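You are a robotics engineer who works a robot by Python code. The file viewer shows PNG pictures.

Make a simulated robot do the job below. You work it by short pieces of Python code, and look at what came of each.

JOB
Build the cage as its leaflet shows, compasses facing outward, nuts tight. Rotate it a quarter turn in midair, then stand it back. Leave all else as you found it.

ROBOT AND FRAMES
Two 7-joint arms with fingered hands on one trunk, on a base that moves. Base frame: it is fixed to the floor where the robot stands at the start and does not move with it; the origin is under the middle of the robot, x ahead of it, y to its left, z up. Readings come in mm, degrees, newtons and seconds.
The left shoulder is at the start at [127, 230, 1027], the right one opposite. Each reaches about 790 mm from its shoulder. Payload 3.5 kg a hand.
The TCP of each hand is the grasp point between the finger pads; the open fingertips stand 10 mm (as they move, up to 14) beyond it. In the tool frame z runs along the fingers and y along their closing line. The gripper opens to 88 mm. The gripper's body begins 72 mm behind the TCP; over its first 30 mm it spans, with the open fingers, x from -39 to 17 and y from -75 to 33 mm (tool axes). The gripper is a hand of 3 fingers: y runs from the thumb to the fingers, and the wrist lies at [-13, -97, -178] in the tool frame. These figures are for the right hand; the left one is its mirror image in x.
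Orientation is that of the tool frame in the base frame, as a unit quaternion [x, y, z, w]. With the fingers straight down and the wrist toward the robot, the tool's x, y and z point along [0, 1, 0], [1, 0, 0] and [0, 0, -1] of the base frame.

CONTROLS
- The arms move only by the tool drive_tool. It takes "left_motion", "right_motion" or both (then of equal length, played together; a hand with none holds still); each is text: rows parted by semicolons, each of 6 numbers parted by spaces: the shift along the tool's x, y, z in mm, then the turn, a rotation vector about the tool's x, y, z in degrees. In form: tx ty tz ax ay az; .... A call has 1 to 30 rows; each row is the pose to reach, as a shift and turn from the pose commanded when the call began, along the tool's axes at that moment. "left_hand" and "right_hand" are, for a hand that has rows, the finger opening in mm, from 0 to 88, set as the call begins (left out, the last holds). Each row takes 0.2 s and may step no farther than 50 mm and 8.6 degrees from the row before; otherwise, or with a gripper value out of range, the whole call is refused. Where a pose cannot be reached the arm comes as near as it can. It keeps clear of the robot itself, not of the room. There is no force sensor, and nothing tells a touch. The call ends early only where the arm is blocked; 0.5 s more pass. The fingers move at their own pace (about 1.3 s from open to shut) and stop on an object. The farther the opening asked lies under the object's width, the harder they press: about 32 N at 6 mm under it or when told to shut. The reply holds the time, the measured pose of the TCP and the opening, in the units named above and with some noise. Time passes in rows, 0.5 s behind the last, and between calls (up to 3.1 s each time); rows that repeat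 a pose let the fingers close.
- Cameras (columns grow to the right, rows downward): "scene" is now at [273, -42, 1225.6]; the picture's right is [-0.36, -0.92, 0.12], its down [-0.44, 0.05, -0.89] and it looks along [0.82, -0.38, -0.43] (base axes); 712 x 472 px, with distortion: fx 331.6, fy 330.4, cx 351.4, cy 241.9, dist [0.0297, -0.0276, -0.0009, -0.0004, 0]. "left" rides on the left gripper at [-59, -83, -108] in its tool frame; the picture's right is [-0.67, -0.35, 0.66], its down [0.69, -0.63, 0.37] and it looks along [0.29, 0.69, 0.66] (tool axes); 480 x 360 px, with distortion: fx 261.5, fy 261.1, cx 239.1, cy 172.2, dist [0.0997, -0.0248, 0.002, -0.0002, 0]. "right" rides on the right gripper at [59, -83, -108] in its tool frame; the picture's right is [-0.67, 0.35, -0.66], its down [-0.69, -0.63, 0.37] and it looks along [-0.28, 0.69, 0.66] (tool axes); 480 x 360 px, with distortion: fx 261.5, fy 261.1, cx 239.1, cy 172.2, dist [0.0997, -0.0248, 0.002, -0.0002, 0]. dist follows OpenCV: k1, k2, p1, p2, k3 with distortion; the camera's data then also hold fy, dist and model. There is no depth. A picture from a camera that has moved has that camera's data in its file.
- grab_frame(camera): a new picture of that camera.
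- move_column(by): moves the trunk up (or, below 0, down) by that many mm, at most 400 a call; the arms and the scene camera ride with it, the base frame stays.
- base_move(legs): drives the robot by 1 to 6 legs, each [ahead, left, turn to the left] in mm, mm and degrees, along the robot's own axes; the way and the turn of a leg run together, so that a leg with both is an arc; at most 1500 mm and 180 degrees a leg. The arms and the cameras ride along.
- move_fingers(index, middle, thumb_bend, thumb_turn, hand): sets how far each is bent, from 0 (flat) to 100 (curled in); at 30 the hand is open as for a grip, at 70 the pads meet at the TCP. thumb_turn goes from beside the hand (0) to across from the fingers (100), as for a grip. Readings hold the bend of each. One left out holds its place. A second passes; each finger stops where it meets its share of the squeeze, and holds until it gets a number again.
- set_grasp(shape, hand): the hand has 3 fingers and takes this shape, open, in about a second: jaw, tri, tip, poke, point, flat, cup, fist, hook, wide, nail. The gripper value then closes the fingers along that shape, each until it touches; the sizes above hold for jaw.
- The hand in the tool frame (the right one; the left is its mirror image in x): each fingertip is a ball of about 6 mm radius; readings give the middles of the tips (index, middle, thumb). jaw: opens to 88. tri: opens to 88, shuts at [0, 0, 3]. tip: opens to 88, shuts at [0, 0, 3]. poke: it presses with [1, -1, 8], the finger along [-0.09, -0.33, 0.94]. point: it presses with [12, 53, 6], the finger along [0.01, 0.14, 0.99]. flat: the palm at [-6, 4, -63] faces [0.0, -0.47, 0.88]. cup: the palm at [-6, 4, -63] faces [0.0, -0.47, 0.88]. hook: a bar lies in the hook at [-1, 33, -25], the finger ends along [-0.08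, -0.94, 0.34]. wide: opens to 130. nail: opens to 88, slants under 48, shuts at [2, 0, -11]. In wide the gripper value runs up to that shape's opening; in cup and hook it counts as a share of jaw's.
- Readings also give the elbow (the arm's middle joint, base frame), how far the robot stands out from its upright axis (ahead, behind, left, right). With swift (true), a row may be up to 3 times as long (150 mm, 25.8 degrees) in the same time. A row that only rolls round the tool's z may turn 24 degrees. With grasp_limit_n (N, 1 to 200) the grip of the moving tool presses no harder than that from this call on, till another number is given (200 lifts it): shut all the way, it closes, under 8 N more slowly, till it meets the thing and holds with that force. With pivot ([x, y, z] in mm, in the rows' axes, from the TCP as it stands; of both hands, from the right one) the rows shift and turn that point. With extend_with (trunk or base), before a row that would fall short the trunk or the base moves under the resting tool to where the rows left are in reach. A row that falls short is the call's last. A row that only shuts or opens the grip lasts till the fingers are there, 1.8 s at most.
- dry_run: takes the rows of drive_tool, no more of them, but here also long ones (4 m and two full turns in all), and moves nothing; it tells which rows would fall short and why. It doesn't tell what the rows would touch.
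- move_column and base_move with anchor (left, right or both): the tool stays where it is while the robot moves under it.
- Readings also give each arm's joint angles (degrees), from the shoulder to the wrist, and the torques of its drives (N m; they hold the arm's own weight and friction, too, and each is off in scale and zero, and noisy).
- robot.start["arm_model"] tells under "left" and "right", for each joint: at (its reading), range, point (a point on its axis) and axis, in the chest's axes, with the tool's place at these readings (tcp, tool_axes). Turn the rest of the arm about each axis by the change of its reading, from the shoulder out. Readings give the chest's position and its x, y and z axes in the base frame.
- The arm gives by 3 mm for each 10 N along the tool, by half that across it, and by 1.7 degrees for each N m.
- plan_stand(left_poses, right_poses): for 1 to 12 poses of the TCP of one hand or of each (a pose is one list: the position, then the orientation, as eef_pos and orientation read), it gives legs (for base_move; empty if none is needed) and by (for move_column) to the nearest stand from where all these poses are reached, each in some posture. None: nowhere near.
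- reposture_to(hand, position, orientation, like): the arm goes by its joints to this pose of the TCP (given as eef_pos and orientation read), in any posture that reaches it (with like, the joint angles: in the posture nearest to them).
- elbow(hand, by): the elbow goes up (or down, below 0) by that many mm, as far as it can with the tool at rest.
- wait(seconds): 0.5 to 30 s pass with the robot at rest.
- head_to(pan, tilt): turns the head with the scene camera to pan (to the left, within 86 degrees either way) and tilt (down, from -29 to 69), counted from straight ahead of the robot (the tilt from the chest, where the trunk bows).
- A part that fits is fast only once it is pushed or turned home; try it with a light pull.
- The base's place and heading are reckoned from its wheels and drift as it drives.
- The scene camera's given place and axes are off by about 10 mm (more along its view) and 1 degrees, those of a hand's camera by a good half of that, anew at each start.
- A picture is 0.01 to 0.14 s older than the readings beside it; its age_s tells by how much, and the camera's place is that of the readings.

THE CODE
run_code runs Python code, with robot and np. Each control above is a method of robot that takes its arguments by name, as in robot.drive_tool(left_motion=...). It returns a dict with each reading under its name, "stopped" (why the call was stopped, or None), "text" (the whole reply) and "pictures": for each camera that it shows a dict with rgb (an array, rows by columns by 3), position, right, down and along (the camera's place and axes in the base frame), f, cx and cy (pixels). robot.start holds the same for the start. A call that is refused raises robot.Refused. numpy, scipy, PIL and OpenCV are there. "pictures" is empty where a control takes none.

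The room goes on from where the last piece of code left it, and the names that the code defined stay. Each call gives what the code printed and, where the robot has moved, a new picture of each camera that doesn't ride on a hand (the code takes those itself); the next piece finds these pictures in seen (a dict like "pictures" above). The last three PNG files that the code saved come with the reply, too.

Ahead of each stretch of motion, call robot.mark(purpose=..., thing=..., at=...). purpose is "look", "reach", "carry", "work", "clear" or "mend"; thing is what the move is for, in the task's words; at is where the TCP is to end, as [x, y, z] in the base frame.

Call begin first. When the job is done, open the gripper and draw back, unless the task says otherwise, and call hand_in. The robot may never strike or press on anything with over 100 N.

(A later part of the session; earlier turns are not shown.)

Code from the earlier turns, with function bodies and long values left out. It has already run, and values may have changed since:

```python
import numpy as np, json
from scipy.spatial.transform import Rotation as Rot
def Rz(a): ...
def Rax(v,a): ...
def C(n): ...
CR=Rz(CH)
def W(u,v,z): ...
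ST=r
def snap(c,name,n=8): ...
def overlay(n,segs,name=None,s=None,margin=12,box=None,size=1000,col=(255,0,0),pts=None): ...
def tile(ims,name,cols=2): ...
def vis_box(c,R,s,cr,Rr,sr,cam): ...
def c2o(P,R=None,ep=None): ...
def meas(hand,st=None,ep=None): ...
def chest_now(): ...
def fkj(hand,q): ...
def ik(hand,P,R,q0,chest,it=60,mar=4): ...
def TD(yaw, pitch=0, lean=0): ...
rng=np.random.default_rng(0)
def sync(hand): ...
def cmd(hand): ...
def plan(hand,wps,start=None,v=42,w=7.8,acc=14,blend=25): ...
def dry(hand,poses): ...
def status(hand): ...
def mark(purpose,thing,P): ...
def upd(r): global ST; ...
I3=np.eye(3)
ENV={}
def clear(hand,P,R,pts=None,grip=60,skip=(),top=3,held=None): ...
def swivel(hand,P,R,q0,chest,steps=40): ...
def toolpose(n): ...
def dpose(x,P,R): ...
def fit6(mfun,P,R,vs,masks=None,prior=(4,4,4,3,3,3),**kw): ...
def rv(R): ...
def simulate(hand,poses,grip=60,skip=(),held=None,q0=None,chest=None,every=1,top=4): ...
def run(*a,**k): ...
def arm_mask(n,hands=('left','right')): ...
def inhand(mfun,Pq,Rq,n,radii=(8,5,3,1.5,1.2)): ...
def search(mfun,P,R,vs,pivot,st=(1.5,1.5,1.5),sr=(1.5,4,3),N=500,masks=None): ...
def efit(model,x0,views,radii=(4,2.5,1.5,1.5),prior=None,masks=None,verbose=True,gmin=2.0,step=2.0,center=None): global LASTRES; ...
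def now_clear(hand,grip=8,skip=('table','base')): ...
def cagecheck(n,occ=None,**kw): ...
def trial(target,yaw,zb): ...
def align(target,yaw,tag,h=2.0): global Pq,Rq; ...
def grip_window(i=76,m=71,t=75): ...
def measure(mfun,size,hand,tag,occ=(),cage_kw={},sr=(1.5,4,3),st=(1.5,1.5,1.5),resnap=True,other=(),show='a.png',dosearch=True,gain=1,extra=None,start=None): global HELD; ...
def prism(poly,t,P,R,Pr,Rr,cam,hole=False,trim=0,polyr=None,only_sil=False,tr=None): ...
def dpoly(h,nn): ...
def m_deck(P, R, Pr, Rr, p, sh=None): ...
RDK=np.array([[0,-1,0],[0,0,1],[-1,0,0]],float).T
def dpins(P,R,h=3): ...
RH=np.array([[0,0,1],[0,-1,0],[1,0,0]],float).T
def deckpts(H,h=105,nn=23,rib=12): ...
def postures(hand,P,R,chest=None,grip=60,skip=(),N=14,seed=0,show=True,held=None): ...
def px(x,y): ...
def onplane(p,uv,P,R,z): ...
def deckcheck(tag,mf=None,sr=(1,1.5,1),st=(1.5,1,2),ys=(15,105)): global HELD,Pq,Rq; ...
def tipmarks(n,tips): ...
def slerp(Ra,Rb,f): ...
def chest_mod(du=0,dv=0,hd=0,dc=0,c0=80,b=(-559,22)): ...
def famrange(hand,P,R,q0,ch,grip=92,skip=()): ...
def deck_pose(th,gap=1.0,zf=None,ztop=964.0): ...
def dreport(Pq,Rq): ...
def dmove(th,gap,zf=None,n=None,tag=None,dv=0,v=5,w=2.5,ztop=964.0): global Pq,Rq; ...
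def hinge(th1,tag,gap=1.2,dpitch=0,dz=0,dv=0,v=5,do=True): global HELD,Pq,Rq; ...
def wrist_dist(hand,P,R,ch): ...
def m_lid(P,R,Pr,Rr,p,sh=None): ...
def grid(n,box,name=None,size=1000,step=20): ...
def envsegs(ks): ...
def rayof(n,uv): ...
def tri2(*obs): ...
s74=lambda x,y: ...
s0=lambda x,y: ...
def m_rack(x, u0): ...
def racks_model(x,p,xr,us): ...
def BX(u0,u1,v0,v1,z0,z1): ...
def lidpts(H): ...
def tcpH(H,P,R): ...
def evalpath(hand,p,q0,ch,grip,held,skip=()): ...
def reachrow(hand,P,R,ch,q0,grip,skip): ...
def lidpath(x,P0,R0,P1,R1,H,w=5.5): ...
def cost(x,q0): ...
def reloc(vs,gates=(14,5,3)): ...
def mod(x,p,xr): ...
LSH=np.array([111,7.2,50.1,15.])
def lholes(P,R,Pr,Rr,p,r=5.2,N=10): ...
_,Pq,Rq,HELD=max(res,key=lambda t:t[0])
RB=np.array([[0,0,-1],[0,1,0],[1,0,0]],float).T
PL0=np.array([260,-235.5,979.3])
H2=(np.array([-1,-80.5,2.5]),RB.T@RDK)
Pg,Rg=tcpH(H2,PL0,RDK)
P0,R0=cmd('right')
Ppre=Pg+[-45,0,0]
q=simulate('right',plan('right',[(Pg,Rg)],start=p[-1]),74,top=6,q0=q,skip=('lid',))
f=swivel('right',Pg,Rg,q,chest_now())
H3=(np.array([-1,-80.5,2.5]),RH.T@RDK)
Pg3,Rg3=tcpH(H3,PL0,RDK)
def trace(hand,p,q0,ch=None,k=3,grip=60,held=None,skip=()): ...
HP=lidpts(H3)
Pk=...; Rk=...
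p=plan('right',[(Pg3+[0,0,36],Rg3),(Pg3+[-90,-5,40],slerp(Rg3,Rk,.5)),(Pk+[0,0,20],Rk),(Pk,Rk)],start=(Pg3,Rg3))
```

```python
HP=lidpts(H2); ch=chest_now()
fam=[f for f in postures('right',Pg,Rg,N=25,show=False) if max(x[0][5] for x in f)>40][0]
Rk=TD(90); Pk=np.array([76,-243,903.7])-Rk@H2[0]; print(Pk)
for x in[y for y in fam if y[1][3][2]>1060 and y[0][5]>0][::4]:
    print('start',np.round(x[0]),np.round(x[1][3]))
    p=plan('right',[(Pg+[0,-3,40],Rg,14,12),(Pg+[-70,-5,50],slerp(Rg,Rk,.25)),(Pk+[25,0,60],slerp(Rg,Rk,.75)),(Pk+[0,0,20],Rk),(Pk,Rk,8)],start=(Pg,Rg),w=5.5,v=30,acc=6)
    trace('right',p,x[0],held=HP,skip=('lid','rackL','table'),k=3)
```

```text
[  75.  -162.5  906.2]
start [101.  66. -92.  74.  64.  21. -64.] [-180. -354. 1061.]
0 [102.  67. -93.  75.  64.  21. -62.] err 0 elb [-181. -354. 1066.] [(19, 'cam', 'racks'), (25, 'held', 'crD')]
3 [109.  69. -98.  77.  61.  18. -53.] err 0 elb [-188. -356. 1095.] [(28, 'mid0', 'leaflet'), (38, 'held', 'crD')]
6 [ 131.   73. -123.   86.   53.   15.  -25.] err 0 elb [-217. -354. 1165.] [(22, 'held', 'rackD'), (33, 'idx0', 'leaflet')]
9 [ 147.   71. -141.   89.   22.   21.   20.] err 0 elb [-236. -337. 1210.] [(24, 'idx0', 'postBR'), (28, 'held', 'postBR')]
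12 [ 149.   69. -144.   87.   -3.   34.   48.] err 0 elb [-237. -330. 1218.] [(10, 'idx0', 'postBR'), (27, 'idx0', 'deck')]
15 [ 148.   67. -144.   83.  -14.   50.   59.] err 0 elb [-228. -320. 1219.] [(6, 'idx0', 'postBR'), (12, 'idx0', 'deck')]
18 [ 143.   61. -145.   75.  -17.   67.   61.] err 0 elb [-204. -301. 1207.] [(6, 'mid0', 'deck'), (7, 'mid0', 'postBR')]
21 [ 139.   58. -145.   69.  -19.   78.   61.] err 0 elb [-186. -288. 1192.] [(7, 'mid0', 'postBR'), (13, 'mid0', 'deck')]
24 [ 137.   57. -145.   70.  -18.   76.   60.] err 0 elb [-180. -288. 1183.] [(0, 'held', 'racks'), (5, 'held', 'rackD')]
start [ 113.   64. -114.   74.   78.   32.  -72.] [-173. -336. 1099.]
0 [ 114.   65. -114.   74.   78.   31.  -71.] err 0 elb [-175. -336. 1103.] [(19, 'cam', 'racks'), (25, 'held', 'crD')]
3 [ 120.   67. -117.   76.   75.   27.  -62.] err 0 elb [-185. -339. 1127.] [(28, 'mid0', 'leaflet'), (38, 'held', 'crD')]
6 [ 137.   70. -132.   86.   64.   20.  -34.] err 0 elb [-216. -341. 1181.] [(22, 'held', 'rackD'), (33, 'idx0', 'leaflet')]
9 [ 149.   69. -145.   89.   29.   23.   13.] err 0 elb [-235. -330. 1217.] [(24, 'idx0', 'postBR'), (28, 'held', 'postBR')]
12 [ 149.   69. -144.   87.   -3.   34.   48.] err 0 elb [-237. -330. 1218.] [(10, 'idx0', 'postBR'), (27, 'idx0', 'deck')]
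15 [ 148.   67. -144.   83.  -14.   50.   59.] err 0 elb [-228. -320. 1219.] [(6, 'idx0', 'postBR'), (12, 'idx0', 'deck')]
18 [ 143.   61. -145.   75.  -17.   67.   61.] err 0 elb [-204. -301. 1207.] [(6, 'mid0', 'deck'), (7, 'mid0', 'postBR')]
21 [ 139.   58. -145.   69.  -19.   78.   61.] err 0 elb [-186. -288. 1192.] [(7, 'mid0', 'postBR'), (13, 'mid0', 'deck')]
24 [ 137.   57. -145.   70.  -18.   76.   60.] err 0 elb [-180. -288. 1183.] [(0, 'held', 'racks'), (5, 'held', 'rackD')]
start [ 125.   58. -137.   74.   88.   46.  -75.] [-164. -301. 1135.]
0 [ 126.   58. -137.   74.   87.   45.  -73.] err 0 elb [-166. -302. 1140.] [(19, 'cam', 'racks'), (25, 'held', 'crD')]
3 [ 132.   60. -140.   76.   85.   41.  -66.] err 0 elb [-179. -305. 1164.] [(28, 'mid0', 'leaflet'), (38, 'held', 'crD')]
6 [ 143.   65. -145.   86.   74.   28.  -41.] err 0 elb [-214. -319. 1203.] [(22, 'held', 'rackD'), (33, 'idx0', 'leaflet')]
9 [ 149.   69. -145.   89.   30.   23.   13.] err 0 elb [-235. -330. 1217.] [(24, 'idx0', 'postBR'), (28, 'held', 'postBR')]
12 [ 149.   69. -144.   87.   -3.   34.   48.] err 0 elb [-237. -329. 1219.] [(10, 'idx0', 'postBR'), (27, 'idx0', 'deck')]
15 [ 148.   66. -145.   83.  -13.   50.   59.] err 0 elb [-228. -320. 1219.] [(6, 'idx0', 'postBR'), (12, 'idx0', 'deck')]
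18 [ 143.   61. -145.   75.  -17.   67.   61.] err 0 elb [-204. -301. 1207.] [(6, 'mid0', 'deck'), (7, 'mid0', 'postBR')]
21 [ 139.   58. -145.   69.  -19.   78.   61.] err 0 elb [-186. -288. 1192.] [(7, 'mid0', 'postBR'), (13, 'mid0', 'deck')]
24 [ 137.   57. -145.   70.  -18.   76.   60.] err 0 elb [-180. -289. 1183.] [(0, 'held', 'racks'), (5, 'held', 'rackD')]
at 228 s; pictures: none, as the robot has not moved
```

```python
def jline(hand,qa,qb,ch=None,grip=60,N=10,skip=(),held=None):
    cp_,cR=chest_now() if ch is None else ch; out=[]
    for f in np.linspace(0,1,N+1):
        q=np.array(qa)*(1-f)+np.array(qb)*f; X,R,pts,_=fkj(hand,q); P,R,pts=cR@X+cp_,cR@R,pts@cR.T+cp_
        print(np.round(P),np.round(pts[3]),clear(hand,P,R,pts,grip,skip,top=3,held=held))
P0,R0=cmd('right'); Pw=P0+[-60,0,0]; qa=simulate('right',plan('right',[(Pw,R0)]),108,skip=('lid',))
Ppre=Pg+[-42,-8,4]; qb,e1,e2,pts=ik('right',Ppre,Rg,[104,66,-97,80,66,23,-64],ch); print(np.round(qb),e1,pts[3])
jline('right',qa,qb,grip=76)
q=qa; p=plan('right',[(Pw+[0,20,-10],slerp(R0,Rg,.5)),(Ppre,Rg)],start=(Pw,R0))
for x in swivel('right',Pw,R0,qa,ch)[::-4][:4]:
    print('start',np.round(x[0]),np.round(x[1][3])); simulate('right',p,76,q0=x[0])
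```

```text
sim 4 rows, ik err 0.0 q [  95.   74.  -59.   90.   75.  -68. -114.] elbow [-208. -384. 1069.] [(54, 'upper', 'win1', 0), (66, 'upper', 'win2', 0), (73, 'idx0', 'rackD', 2), (73, 'idx0', 'rackL', 0)]
[ 88.  74. -74.  88.  70.  12. -73.] 3.54527869238656e-10 [-213.63 -391.77 1039.37]
[ 211. -240. 1047.] [-208. -384. 1069.] [(32, 'idx1', 'lid'), (74, 'upper', 'win1'), (88, 'elb', 'win2')]
[ 216. -229. 1036.] [-209. -384. 1066.] [(26, 'idx1', 'lid'), (72, 'upper', 'win1'), (77, 'idx0', 'rackD')]
[ 219. -218. 1026.] [-209. -385. 1063.] [(22, 'idx1', 'lid'), (68, 'idx0', 'rackD'), (70, 'upper', 'win1')]
[ 222. -209. 1018.] [-209. -386. 1060.] [(19, 'idx1', 'lid'), (61, 'idx0', 'rackD'), (69, 'upper', 'win1')]
[ 224. -199. 1010.] [-210. -387. 1057.] [(17, 'idx1', 'lid'), (57, 'idx0', 'rackD'), (67, 'upper', 'win1')]
[ 225. -191. 1003.] [-210. -387. 1054.] [(17, 'idx1', 'lid'), (54, 'idx0', 'rackD'), (61, 'mid0', 'leaflet')]
[ 225. -183.  997.] [-211. -388. 1051.] [(18, 'idx1', 'lid'), (50, 'mid0', 'leaflet'), (54, 'idx0', 'rackD')]
[ 224. -177.  992.] [-211. -389. 1048.] [(19, 'idx1', 'lid'), (40, 'mid0', 'leaflet'), (47, 'fore', 'win4')]
[ 222. -171.  988.] [-212. -390. 1045.] [(22, 'idx1', 'lid'), (32, 'mid0', 'leaflet'), (37, 'fore', 'win4')]
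[ 219. -166.  985.] [-213. -391. 1042.] [(26, 'idx1', 'lid'), (26, 'mid0', 'leaflet'), (28, 'fore', 'win4')]
[ 216. -163.  982.] [-214. -392. 1039.] [(14, 'cam', 'racks'), (18, 'fore', 'win4'), (24, 'mid0', 'leaflet')]
start [ 150.   65. -145.   90.   77.  -25.  -99.] [-230. -313. 1227.]
sim 14 rows, ik err 0.0 q [  73.   69.  -50.   87.  144.   -5. -148.] elbow [-217. -392.  987.] [(-3, 'fore', 'win4', 13), (7, 'fore', 'win3', 13), (14, 'cam', 'racks', 13), (16, 'elb', 'win2', 13)]
start [ 137.   74. -122.   90.   78.  -39. -105.] [-228. -351. 1184.]
sim 14 rows, ik err 0.0 q [  73.   68.  -49.   87.  139.   -6. -143.] elbow [-217. -392.  985.] [(-4, 'fore', 'win4', 13), (6, 'fore', 'win3', 13), (14, 'cam', 'racks', 13), (15, 'elb', 'win2', 13)]
start [ 121.   77.  -97.   91.   77.  -50. -108.] [-222. -372. 1141.]
sim 14 rows, ik err 0.0 q [  72.   68.  -47.   87.  130.   -6. -135.] elbow [-217. -391.  980.] [(-5, 'fore', 'win4', 13), (3, 'fore', 'win3', 13), (13, 'elb', 'win2', 13), (14, 'cam', 'racks', 13)]
start [ 104.   76.  -73.   91.   76.  -61. -112.] [-214. -383. 1097.]
sim 14 rows, ik err 0.0 q [  69.   66.  -42.   87.  117.   -9. -123.] elbow [-218. -389.  969.] [(-10, 'fore', 'win4', 13), (-2, 'fore', 'win3', 13), (8, 'elb', 'win2', 13), (14, 'cam', 'racks', 13)]
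at 228 s; pictures: none, as the robot has not moved
```

```python
mark('clear','lid',Pw)
run(right=[(P0+[0,0,-2],R0)]*3,rg=108,quiet=True); print(ST['right_fingertips'])
run(right=plan('right',[(P0+[-32,0,0],R0,16)]),quiet=True); run(right=plan('right',[(Pw,R0,16)]),rg=76)
n='R81'; snap('right',n); Pa,Ra=search(m_lid,PL0,RDK,[n],PL0+[0,0,-100],st=(2,2.5,1),sr=(.3,2.5,1.5),N=900); Pa,Ra=fit6(m_lid,Pa,Ra,[n],radii=(2,1.5,1.2)); print(Pa,rv(Ra@RDK.T))
overlay(n,m_lid(Pa,Ra,Pa,Ra,C(n)),'a.png',size=900,box=(0,0,480,360));
```

```text
[[5.0, 61.6, -5.4], [-8.8, 58.8, -1.4], [-2.0, -61.2, -4.2]]
t=230.9 right at [ 210.1  -241.85 1045.5 ] meas-cmd [-0.79 -2.12 -1.18] [-0.13  0.01  0.05] grip 76.2 q [  94.   74.  -58.   91.   75.  -68. -114.] elbow [-212. -386. 1068.]
search [ 1.21 -4.86  0.73  0.04  2.55 -0.19] 0.724
fit [ 0.14 -0.48 -0.11  0.06  0.34  0.45] +- [0.08 0.09 0.04 0.04 0.1  0.15] {'R81': (569, 0.17)}
[ 265.8  -240.93  979.82] [0.09 2.9  0.25]
at 231 s; pictures: scene, a.png
```

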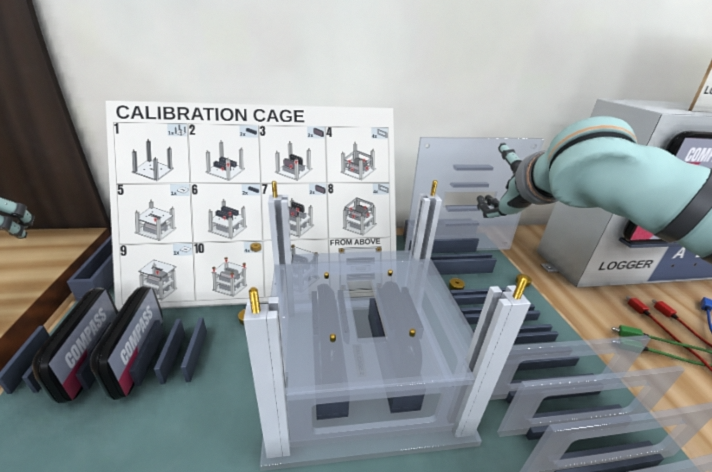

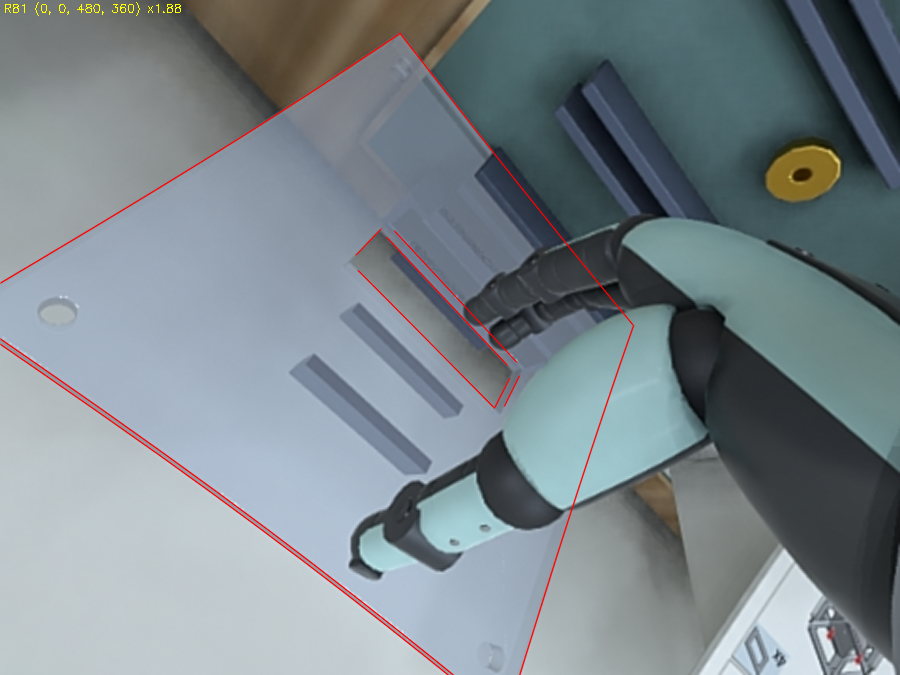

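```python
PL0,RL0=Pa.copy(),Rax([0,1,0],2.9)@RDK; ENV['lid']=(PL0,Rax([0,1,0],2.9),np.array([8,222,222.]))
Pg,Rg=tcpH(H2,PL0,RL0); Ppre=Pg+[-42,-4,14]; ch=chest_now()
f=swivel('right',Ppre,Rg,ik('right',Ppre,Rg,[112,68,-110,84,76,25,-68],ch)[0],ch); qb=min([x for x in f if x[0][5]>0],key=lambda x:abs(x[1][3][2]-1112))[0]; print(Pg,np.round(qb))
jline('right',ST['right_joint angles'],qb,grip=76,N=5)
def repost(hand,P,R,like):
    Po,Ro=c2o(P,R); r=robot.reposture_to(hand=hand,position=[float(v) for v in Po],orientation=[float(v) for v in Rot.from_matrix(Ro).as_quat()],like=[float(v) for v in like]); upd(r); print(r['stopped']); sync(hand); status(hand); print(now_clear(hand))
mark('reach','lid',Pg); repost('right',Ppre,Rg,qb)
n='R82'; snap('right',n); snap('scene','S82'); Pa,Ra=search(m_lid,PL0,RL0,[n],PL0,st=(1.5,1.5,1.5),sr=(.3,.5,.5),N=400); Pa,Ra=fit6(m_lid,Pa,Ra,[n],radii=(2,1.5,1.2)); print(Pa,rv(Ra@RDK.T),ST['right_fingertips'])
overlay(n,m_lid(Pa,Ra,Pa,Ra,C(n)),'a.png',size=900,box=(0,0,480,360));
```

```text
[ 263.26 -160.43  978.95] [ 116.   73. -112.   86.   82.   26.  -73.]
[ 207. -242. 1049.] [-212. -386. 1068.] [(43, 'idx1', 'lid'), (76, 'upper', 'win1'), (89, 'elb', 'win2')]
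[ 217. -204. 1024.] [-208. -381. 1077.] [(31, 'idx1', 'lid'), (66, 'idx0', 'rackD'), (77, 'neck', 'postBR')]
[ 222. -176. 1005.] [-205. -376. 1086.] [(27, 'idx1', 'lid'), (52, 'idx0', 'rackD'), (52, 'mid0', 'leaflet')]
[ 224. -161.  993.] [-204. -372. 1096.] [(26, 'idx1', 'lid'), (29, 'mid0', 'leaflet'), (46, 'palm', 'postBR')]
[ 223. -156.  989.] [-203. -368. 1105.] [(18, 'mid0', 'leaflet'), (29, 'thumb1', 'lid'), (43, 'palm', 'postBR')]
[ 221. -164.  993.] [-204. -365. 1116.] [(25, 'mid0', 'leaflet'), (31, 'cam', 'racks'), (31, 'thumb1', 'lid')]
None
right cmd [ 221.09 -164.47  992.94] meas-cmd [0.42 0.56 0.96] [ 0.06  0.35 -0.05]
t=232.9 right at [ 221.57 -163.96  993.9 ] meas-cmd [0.48 0.51 0.96] [ 0.1   0.34 -0.05] grip 76.3 q [ 113.   74. -107.   87.   80.   22.  -72.] elbow [-211. -374. 1113.]
[(30, 'thumb1', 'lid'), (33, 'cam', 'racks'), (49, 'palm', 'postBR')]
search [ 0.49  4.07 -0.68  0.05 -0.39  0.43] 0.681
fit [ 0.16 -0.23  0.33  0.06  0.07  0.14] +- [0.17 0.07 0.07 0.06 0.05 0.12] {'R82': (319, 0.16)}
[ 266.45 -237.08  979.47] [0.1  2.58 0.57] [[4.9, 44.6, 4.3], [-8.8, 43.6, 3.3], [-0.1, -45.2, 3.1]]
at 233 s; pictures: scene, a.png
```

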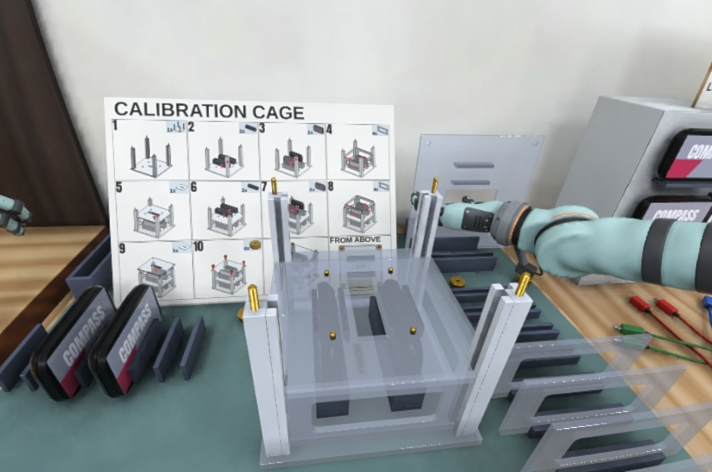

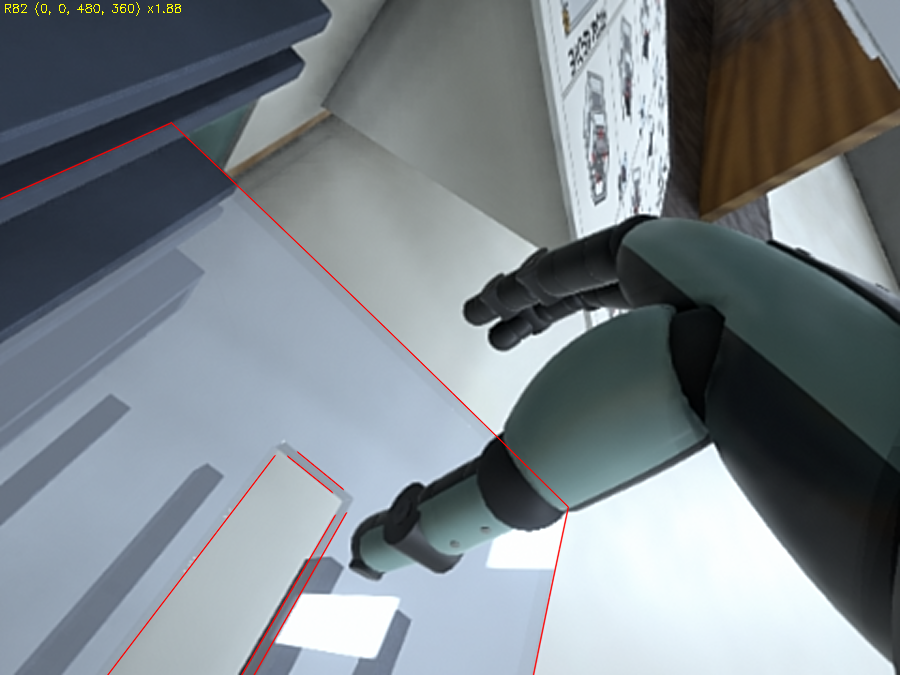

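```python
PL0,RL0=Pa.copy(),Ra.copy(); Rl=Rax([1,0,0],1.8); H2=(Rl@np.array([-1,-80.5,0.])+[0,0,3.4],Rl@RB.T@RDK); print([H2[0]+H2[1]@[x,0,0] for x in(-50,-111)])
Pg,Rg=tcpH(H2,PL0,RL0); off=meas('right')[0]-cmd('right')[0]; Pg=Pg-off*.6
RLK=Rz(-90); Pk,Rk=tcpH(H2,np.array([78,-256,903.7]),RLK); print(Pg,Pk,rv(Rk@TD(90).T)); HP=lidpts(H2)
def parkpath(P0,R0,H,Pk,Rk,h=12):
    c0=P0+R0@H[0]; c1=Pk+Rk@H[0]; wps=[(P0+[0,-2,44],R0,14,14)]
    for f,u,z in((.25,215,1022),(.5,150,990),(.75,100,955)):
        R=slerp(R0,Rk,f); wps.append((np.array([u,c0[1]+(c1[1]-c0[1])*min(f*2,1),z])-R@H[0],R))
    return plan('right',wps+[(Pk+[0,0,h],Rk,12)],start=(P0,R0),blend=30,w=5.5,v=26,acc=6)
p0=plan('right',[(Pg+[-22,0,0],Rg,12),(Pg,Rg,8)],blend=10); p=parkpath(Pg,Rg,H2,Pk,Rk)
q=simulate('right',p0,76,skip=('lid',)); trace('right',p,q,held=HP,skip=('lid','rackL','table'),k=2); print(len(p0),len(p)); dry('right',p0[-1:]+p)
```

```text
[array([ -1.  , -30.48,   2.44]), array([-1.  , 30.48,  4.36])]
[ 261.92 -157.03  978.21] [  77.   -175.61  907.1 ] [1.8 0.  0. ]
sim 6 rows, ik err 0.0 q [ 113.   64. -113.   70.   65.   32.  -57.] elbow [-171. -333. 1097.] [(15, 'cam', 'racks', 3), (22, 'cam', 'rackD', 5), (23, 'mid0', 'leaflet', 0), (31, 'cam', 'table', 3)]
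0 [ 114.   64. -114.   71.   64.   31.  -55.] err 0 elb [-173. -333. 1102.] [(22, 'held', 'crD'), (26, 'cam', 'racks')]
2 [ 118.   65. -116.   71.   62.   30.  -50.] err 0 elb [-177. -332. 1118.] [(27, 'held', 'crD'), (33, 'mid0', 'leaflet')]
4 [ 125.   66. -122.   74.   58.   28.  -39.] err 0 elb [-188. -332. 1142.] [(31, 'mid0', 'leaflet'), (38, 'held', 'rackD')]
6 [ 137.   66. -137.   77.   50.   29.  -19.] err 0 elb [-203. -323. 1182.] [(20, 'held', 'rackD'), (34, 'idx0', 'leaflet')]
8 [ 144.   66. -145.   80.   34.   31.    5.] err 0 elb [-217. -319. 1205.] [(38, 'held', 'rackD'), (41, 'held', 'racks')]
10 [ 147.   68. -145.   83.   12.   34.   28.] err 0 elb [-229. -329. 1210.] [(28, 'held', 'racks'), (34, 'idx0', 'postBR')]
12 [ 147.   70. -144.   83.   -4.   41.   45.] err 0 elb [-234. -333. 1210.] [(22, 'idx0', 'postBR'), (26, 'held', 'racks')]
14 [ 146.   69. -143.   82.  -12.   51.   54.] err 0 elb [-230. -331. 1208.] [(20, 'idx0', 'postBR'), (22, 'idx0', 'deck')]
16 [ 146.   67. -144.   80.  -14.   57.   56.] err 0 elb [-224. -324. 1208.] [(20, 'idx0', 'deck'), (20, 'mid0', 'postBR')]
18 [ 144.   65. -145.   78.  -15.   62.   57.] err 0 elb [-216. -318. 1205.] [(20, 'idx0', 'deck'), (20, 'mid0', 'postBR')]
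20 [ 142.   63. -145.   75.  -16.   68.   57.] err 0 elb [-206. -311. 1199.] [(20, 'mid0', 'deck'), (20, 'mid0', 'postBR')]
22 [ 140.   61. -145.   71.  -17.   74.   58.] err 0 elb [-196. -303. 1192.] [(17, 'held', 'racks'), (20, 'mid0', 'postBR')]
24 [ 137.   59. -145.   68.  -18.   79.   58.] err 0 elb [-186. -296. 1184.] [(13, 'held', 'racks'), (20, 'mid0', 'postBR')]
25 [ 137.   59. -145.   67.  -18.   81.   57.] err 0 elb [-183. -294. 1182.] [(12, 'held', 'racks'), (17, 'held', 'rackD')]
6 26
dry right 27 every row is in reach
at 233 s; pictures: scene
```

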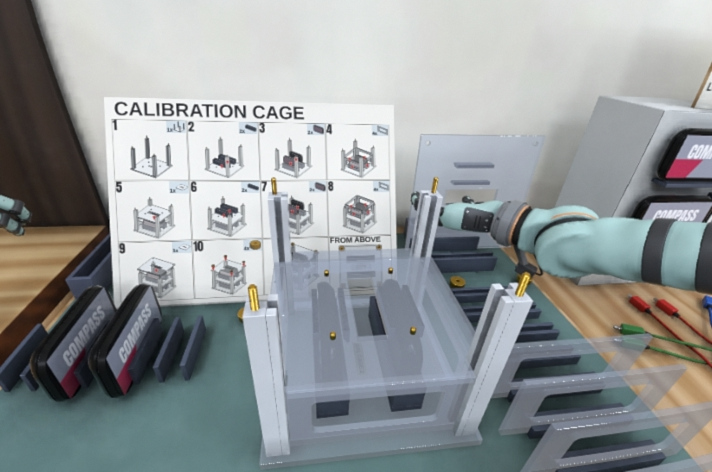

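```python
run(right=p0); print(ST['right_fingertips'],now_clear('right'))
def lidcheck(tag,sr=(1,1.5,1),st=(1.5,1.5,1.5),scene=True,ref=None,xs=(-50,-111)):
    global Pq,Rq,HELD
    n='R'+tag; snap('right',n); snap('scene','S'+tag); Pt,Rt=toolpose(n); best=None; c0=(Pt+Rt@HELD[0],Rt@HELD[1]); vs=[n,'S'+tag] if scene else [n]
    for c in [c0,search(m_lid,*c0,[n],Pt,st=st,sr=sr,N=600),search(m_lid,*c0,vs,Pt,st=st,sr=sr,N=600)]:
        a,b,H=inhand(m_lid,*c,n,radii=(2,1.5,1.2)); k,r=LASTRES[n]
        if best is None or k/r>best[0]: best=(k/r,a,b,H,k,r)
    _,Pq,Rq,H,k,r=best; ref=RB.T@RDK if ref is None else ref
    print('in hand',H[0],'tilt',rv(H[1]@ref.T),'turned',rv(H[1]@HELD[1].T),(k,r),'thumb/finger edges',[np.round(H[0]+H[1]@[x,0,0],1) for x in xs]); HELD=H
    tile([overlay(n,m_lid(Pq,Rq,Pq,Rq,C(n)),size=900,box=(0,0,480,360)),overlay('S'+tag,m_lid(Pq,Rq,Pq,Rq,C('S'+tag)),size=675,margin=25)],'b.png',2)
HELD=H2; lidcheck('83',sr=(.4,.5,.4))
```

```text
t=234.4 right at [ 261.95 -157.18  977.9 ] meas-cmd [ 0.03 -0.15 -0.31] [-0.32 -0.14  0.11] grip 76.3 q [ 113.   65. -112.   72.   65.   30.  -57.] elbow [-177. -336. 1098.]
[[4.9, 44.6, 4.3], [-8.8, 43.6, 3.3], [-0.1, -45.2, 3.1]] [(-11, 'thumb1', 'lid'), (18, 'cam', 'racks'), (22, 'cam', 'rackD')]
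search [ 1.87  0.25  2.87  0.46 -0.04  0.21] 0.6
search [ 1.89  0.67  2.85  0.42 -0.09 -0.02] 0.584
in hand [ -3.35 -80.85   3.39] tilt [ 1.26 -0.29  0.51] turned [-0.54 -0.3   0.51] (230, 0.09) thumb/finger edges [array([ -3.8, -30.9,   4.5]), array([-4.4, 30.1,  5.8])]
at 234 s; pictures: scene, b.png
```

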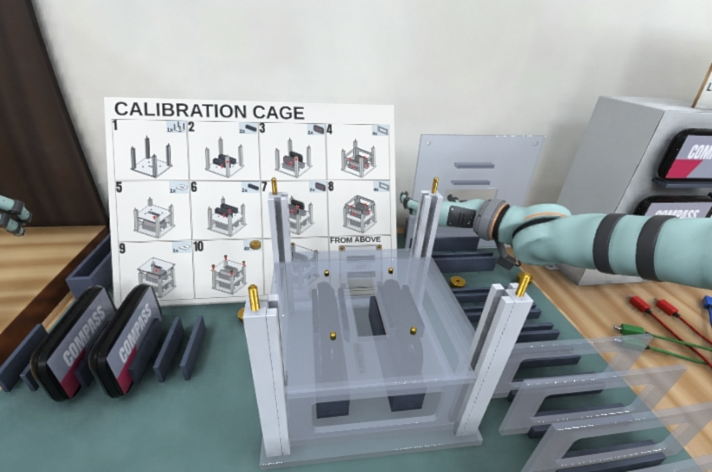

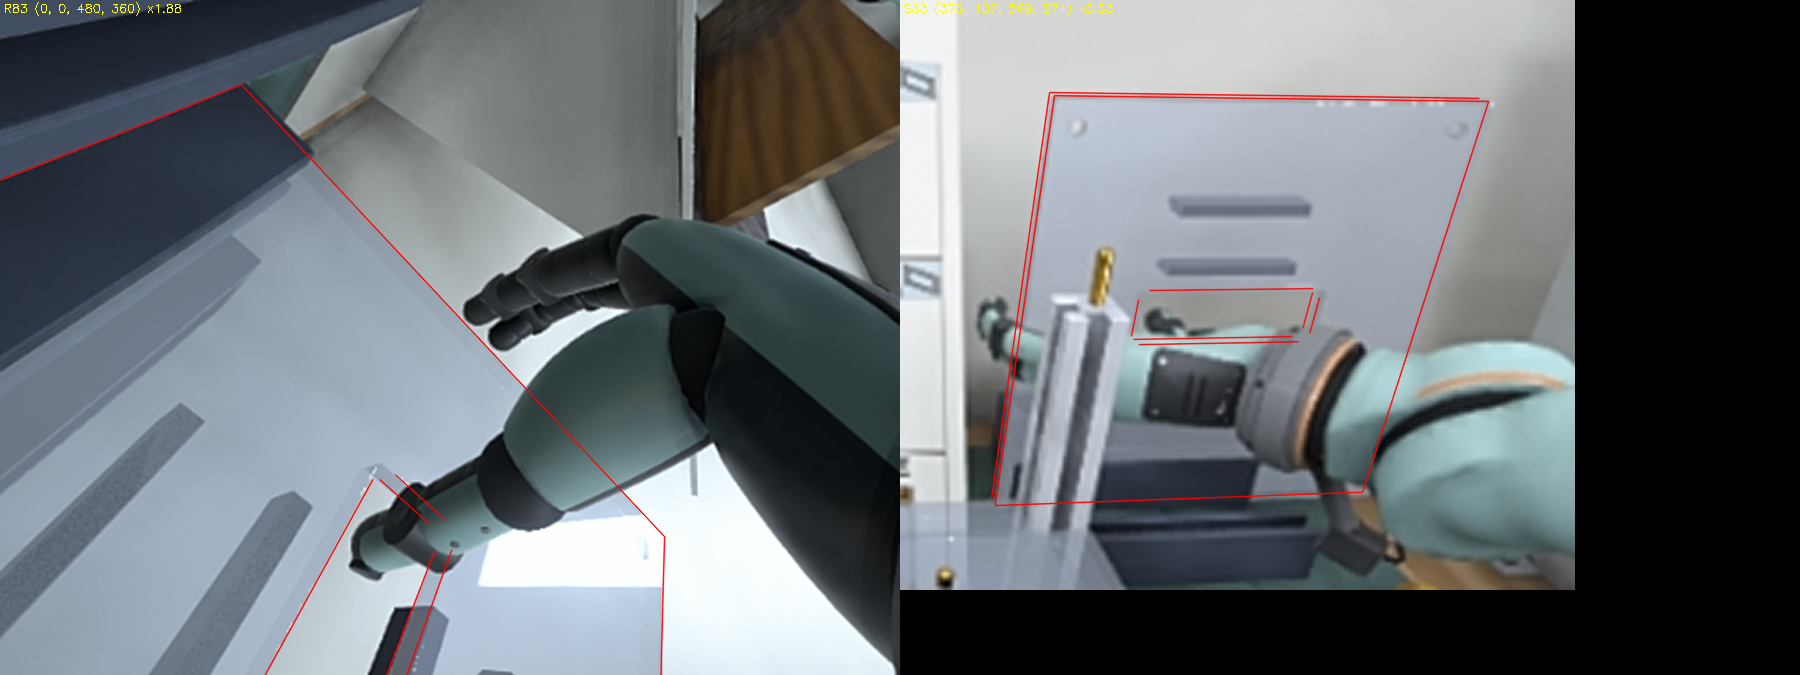

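```python
RIB=np.array([70,24.5,56.5,6,15.])
def ribs(P,R,Pr,Rr,p,rb=None,t=7.2):
    rb=RIB if rb is None else rb; out=[]
    for k in(1,2):
        for s in(-1,1):
            c=lambda r:np.array([0,s*r[k],-t/2-r[4]/2]); sz=lambda r:(r[0],r[3],r[4])
            out+=vis_box(W(*(P+R@c(rb))),CR@R,sz(rb),W(*(Pr+Rr@c(RIB))),CR@Rr,sz(RIB),p['position'])
    return out
m_lid0=m_lid
PO={}
for n,c in(('R77',(np.array([259.7,-203.4,979.3]),RDK)),('R81',(np.array([265.8,-240.9,979.8]),Rax([0,1,0],2.9)@RDK))):
    PO[n]=fit6(m_lid0,*c,[n],radii=(2,1.5,1.2))
x=efit(lambda x,p,xr:ribs(*PO[p['name']],*PO[p['name']],p,rb=x),RIB,list(PO),radii=(3,2,1.5,1.2),masks={n:arm_mask(n) for n in PO},prior=[3,2,2,1,3]); RIB=x
def m_lid(P,R,Pr,Rr,p): return m_lid0(P,R,Pr,Rr,p)+ribs(P,R,Pr,Rr,p)
for n in['R82','R83']:
    Pa,Ra=search(m_lid,PL0,RL0,[n],PL0+[0,80,0],st=(1.5,1.5,1.5),sr=(.3,.5,.5),N=500); Pa,Ra,H=inhand(m_lid,Pa,Ra,n,radii=(2,1.5,1.2)); print(n,Pa,rv(Ra@RDK.T),LASTRES,H[0],rv(H[1]@(RB.T@RDK).T),[np.round(H[0]+H[1]@[x,0,0],1) for x in(-50,-111)]); PO[n]=(Pa,Ra)
HELD=H
tile([overlay(n,m_lid(*PO[n],*PO[n],C(n)),size=800,box=(0,0,400,360)) for n in PO],'a.png',2)
```

```text
fit [-0.01 -0.01 -0.01  0.13  0.06  0.18] +- [0.09 0.08 0.06 0.04 0.11 0.16] {'R77': (545, 0.07)}
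fit [ 0.   -0.03  0.03  0.1  -0.    0.25] +- [0.08 0.08 0.04 0.04 0.1  0.15] {'R81': (570, 0.17)}
fit [69.67 24.42 55.85  5.69 17.73] +- [0.12 0.04 0.03 0.05 0.1 ] {'R77': (398, 0.08), 'R81': (394, 0.07)}
search [ 0.06 -0.03 -0.29  0.03 -0.07  0.06] 0.737
R82 [ 266.78 -237.03  979.46] [0.04 2.55 0.74] {'R82': (589, 0.21)} [  9.82 -74.33  46.47] [-0.7  -0.75 -0.12] [array([  9.9, -24.3,  45.9]), array([10.1, 36.7, 45.1])]
search [-0.05 -0.3   1.05  0.36 -0.33  0.08] 0.606
R83 [ 267.04 -237.1   979.94] [0.71 2.24 1.07] {'R83': (468, 0.28)} [ -2.82 -81.09   3.15] [ 1.29 -0.52  0.83] [array([ -3.6, -31.1,   4.3]), array([-4.5, 29.9,  5.6])]
at 234 s; pictures: a.png
```

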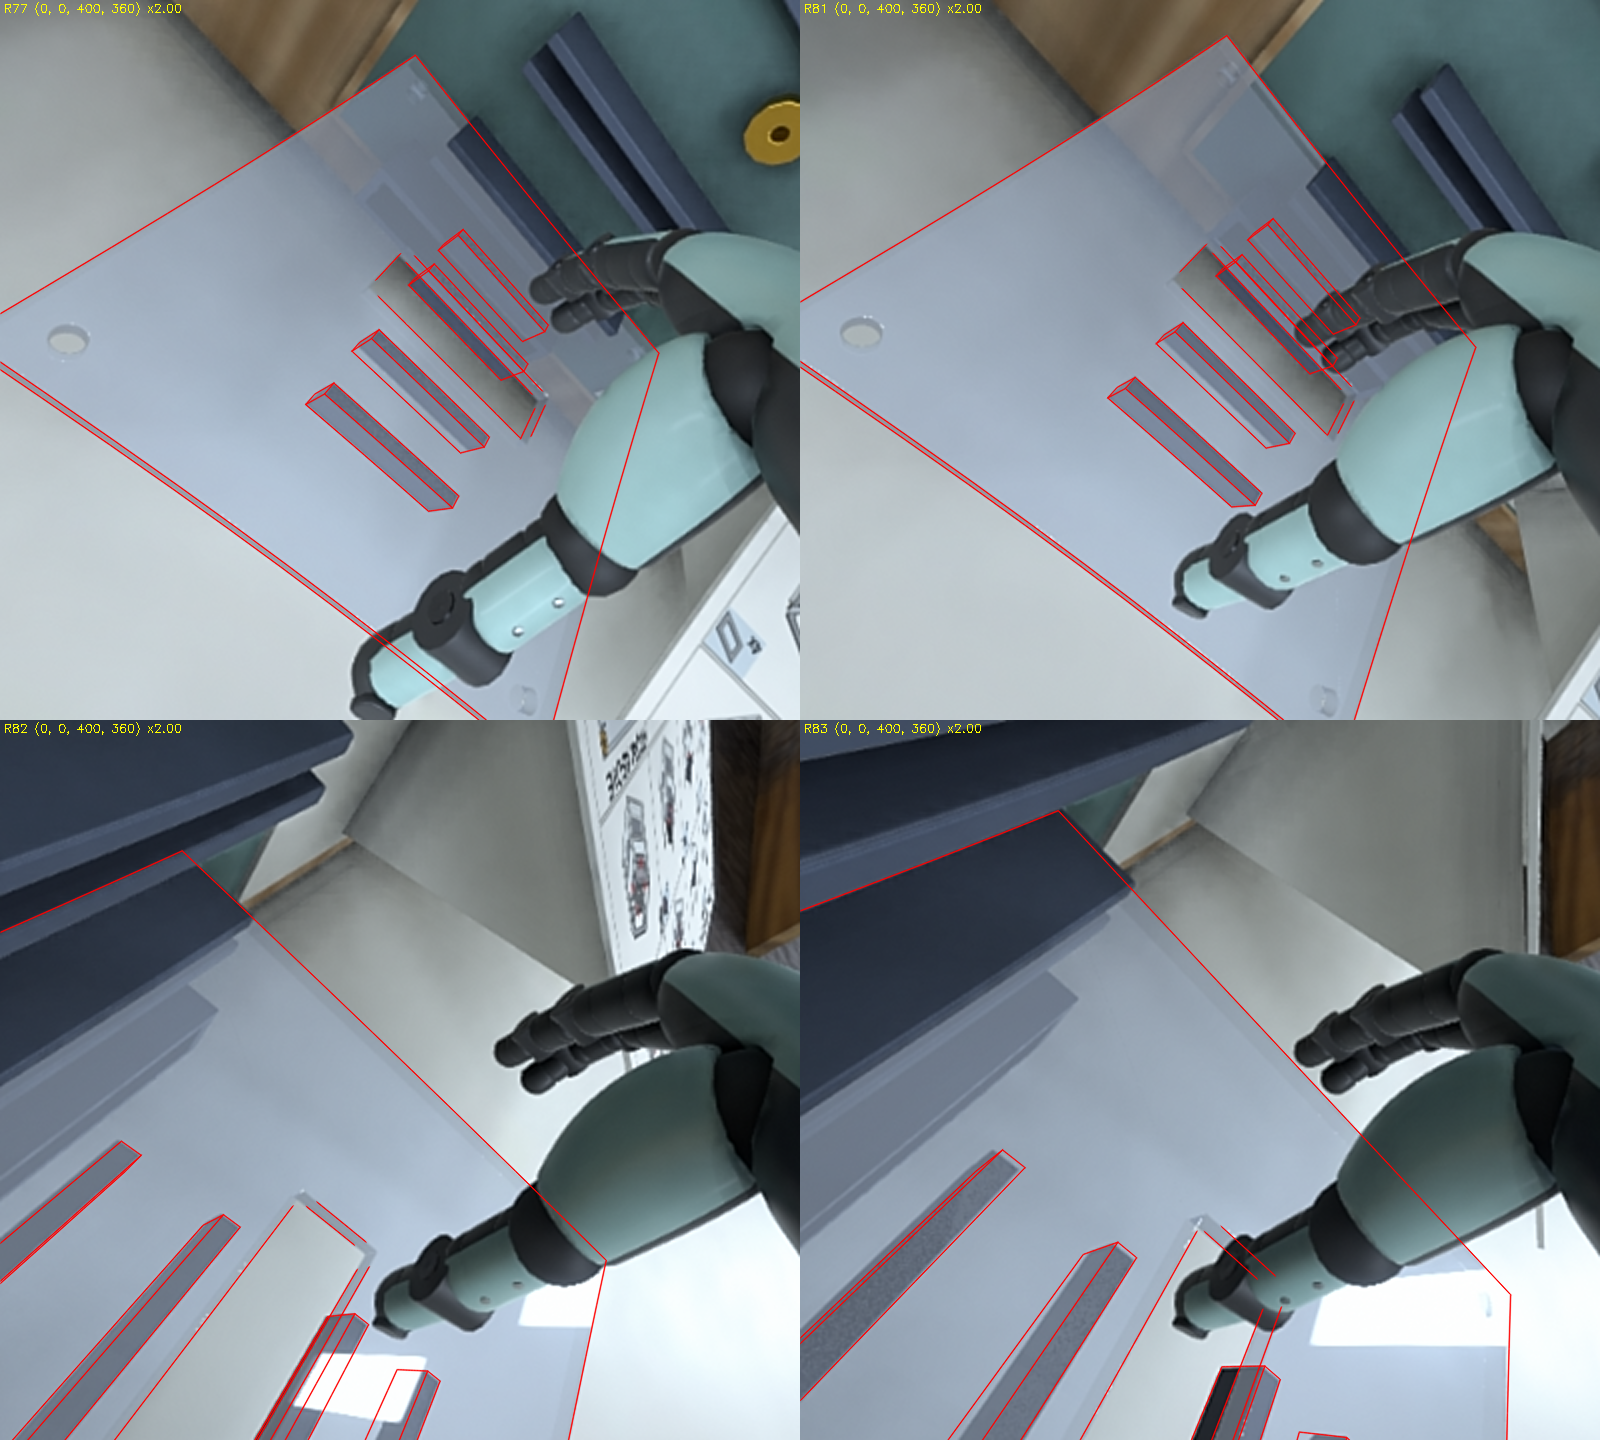

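```python
def bestfit(mf,n,P,R,st=(2,2,2),sr=(1,1,1),N=12,pivot=None,radii=(3,2,1.5,1.2),show=3):
    out=[]; pv=P if pivot is None else pivot
    for i in range(N):
        dR=Rot.from_rotvec(np.radians(rng.normal(size=3)*sr*(i>0))).as_matrix(); c=(dR@(P-pv)+pv+rng.normal(size=3)*st*(i>0),dR@R)
        a,b,H=inhand(mf,*c,n,radii=radii); k,r=LASTRES[n]; out.append((k/(r+.05),a,b,H,k,r))
    out.sort(key=lambda t:-t[0])
    for o in out[:show]: print('  ',o[4],o[5],o[3][0],o[1],rv(o[2]@R.T))
    return out[0][1:4]
for n in['R82','R83']:
    Pa,Ra,H=bestfit(m_lid,n,*PO[n],pivot=PO[n][0]+[0,80,0],N=16,radii=(5,3,2,1.5)); PO[n]=(Pa,Ra); print(n,rv(Ra@RDK.T),[np.round(H[0]+H[1]@[x,0,0],1) for x in(-50,-111)])
HELD=H
tile([overlay(n,m_lid(*PO[n],*PO[n],C(n)),size=900,box=(0,0,400,360)) for n in['R82','R83']],'a.png',2)
```

```text
596 0.19 [  9.83 -74.32  46.47] [ 266.78 -237.03  979.46] [0.01 0.01 0.  ]
   595 0.19 [  9.83 -74.31  46.66] [ 266.97 -237.01  979.44] [ 0.01 -0.    0.11]
   595 0.19 [  9.83 -74.31  46.66] [ 266.97 -237.01  979.45] [ 0.   -0.    0.11]
R82 [0.04 2.55 0.74] [array([  9.9, -24.3,  45.9]), array([10.1, 36.7, 45.1])]
   436 0.21 [ -2.34 -82.19   0.43] [ 264.34 -238.3   979.59] [-1.33  1.19 -0.81]
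   332 0.16 [  1.43 -82.48   0.69] [ 264.43 -238.59  975.81] [-0.32 -0.15 -0.44]
   481 0.26 [ -2.7  -81.17   2.93] [ 266.81 -237.18  979.83] [ 0.05 -0.15 -0.05]
R83 [-0.59  3.43  0.23] [array([ -2. , -32.2,   2.3]), array([-1.5, 28.7,  4.6])]
at 234 s; pictures: a.png
```

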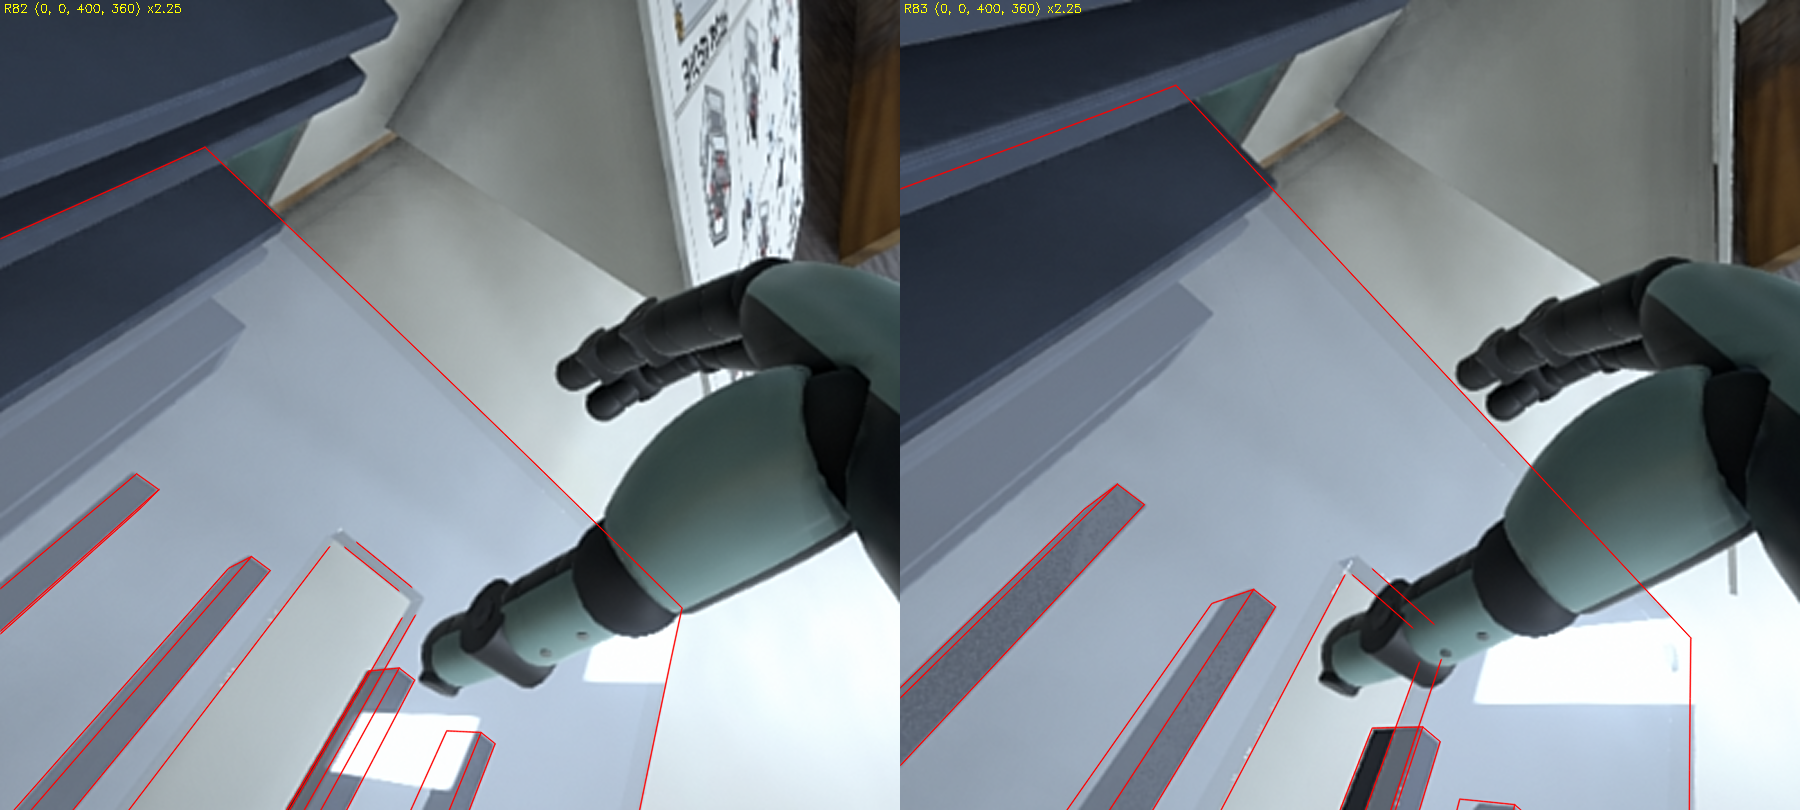

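```python
vs=list(PO)
def mod(x,p,xr):
    k=9+6*vs.index(p['name']); a=dpose(x[k:k+6],*PO[p['name']]); b=dpose(xr[k:k+6],*PO[p['name']])
    return m_lid0(*a,*b,p,sh=x[:4])+ribs(*a,*b,p,rb=x[4:9],t=x[1])
x0=np.r_[LSH,RIB,np.zeros(24)]
x=efit(mod,x0,vs,radii=(3,2.5,2,1.5,1.2),masks={n:arm_mask(n) for n in vs},prior=np.r_[.02,2,1,1,2,1,1,1,3,np.tile([4,4,4,2,2,2],4)],verbose=False); print(x[:9],LASTRES)
LSH=x[:4].copy(); RIB=x[4:9].copy()
def m_lid(P,R,Pr,Rr,p): return m_lid0(P,R,Pr,Rr,p)+ribs(P,R,Pr,Rr,p,t=LSH[1])
for i,n in enumerate(vs):
    PO[n]=dpose(x[9+6*i:15+6*i],*PO[n]); Pt,Rt=toolpose(n); H=(Rt.T@(PO[n][0]-Pt),Rt.T@PO[n][1]); print(n,PO[n][0],rv(PO[n][1]@RDK.T),H[0],[np.round(H[0]+H[1]@[s,0,0],1) for s in(-50,-111)])
HELD=H
tile([overlay(n,m_lid(*PO[n],*PO[n],C(n)),size=900,box=(0,0,400,360)) for n in['R82','R83']],'a.png',2)
```

```text
[111.     7.68  50.09  15.18  69.62  24.28  55.8    5.84  17.26] {'R77': (937, 0.08), 'R81': (964, 0.07), 'R82': (593, 0.19), 'R83': (450, 0.15)}
R77 [ 259.81 -203.41  979.23] [0.13 0.12 0.23] [-3.77 70.6  56.56] [array([-53.8,  70.7,  56.4]), array([-114.8,   70.9,   56.2])]
R81 [ 265.9  -240.93  979.81] [0.09 2.83 0.21] [-2.27 69.52 49.7 ] [array([-52.3,  69.5,  49.5]), array([-113.3,   69.4,   49.3])]
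R82 [ 266.54 -237.    979.37] [0.11 2.55 0.43] [  9.93 -74.29  46.24] [array([ 10. , -24.3,  45.9]), array([10. , 36.7, 45.5])]
R83 [ 264.6  -238.19  979.54] [-0.19  2.91  0.23] [ -2.31 -82.09   0.7 ] [array([ -2.3, -32.1,   2.6]), array([-2.2, 28.8,  4.9])]
at 234 s; pictures: a.png
```

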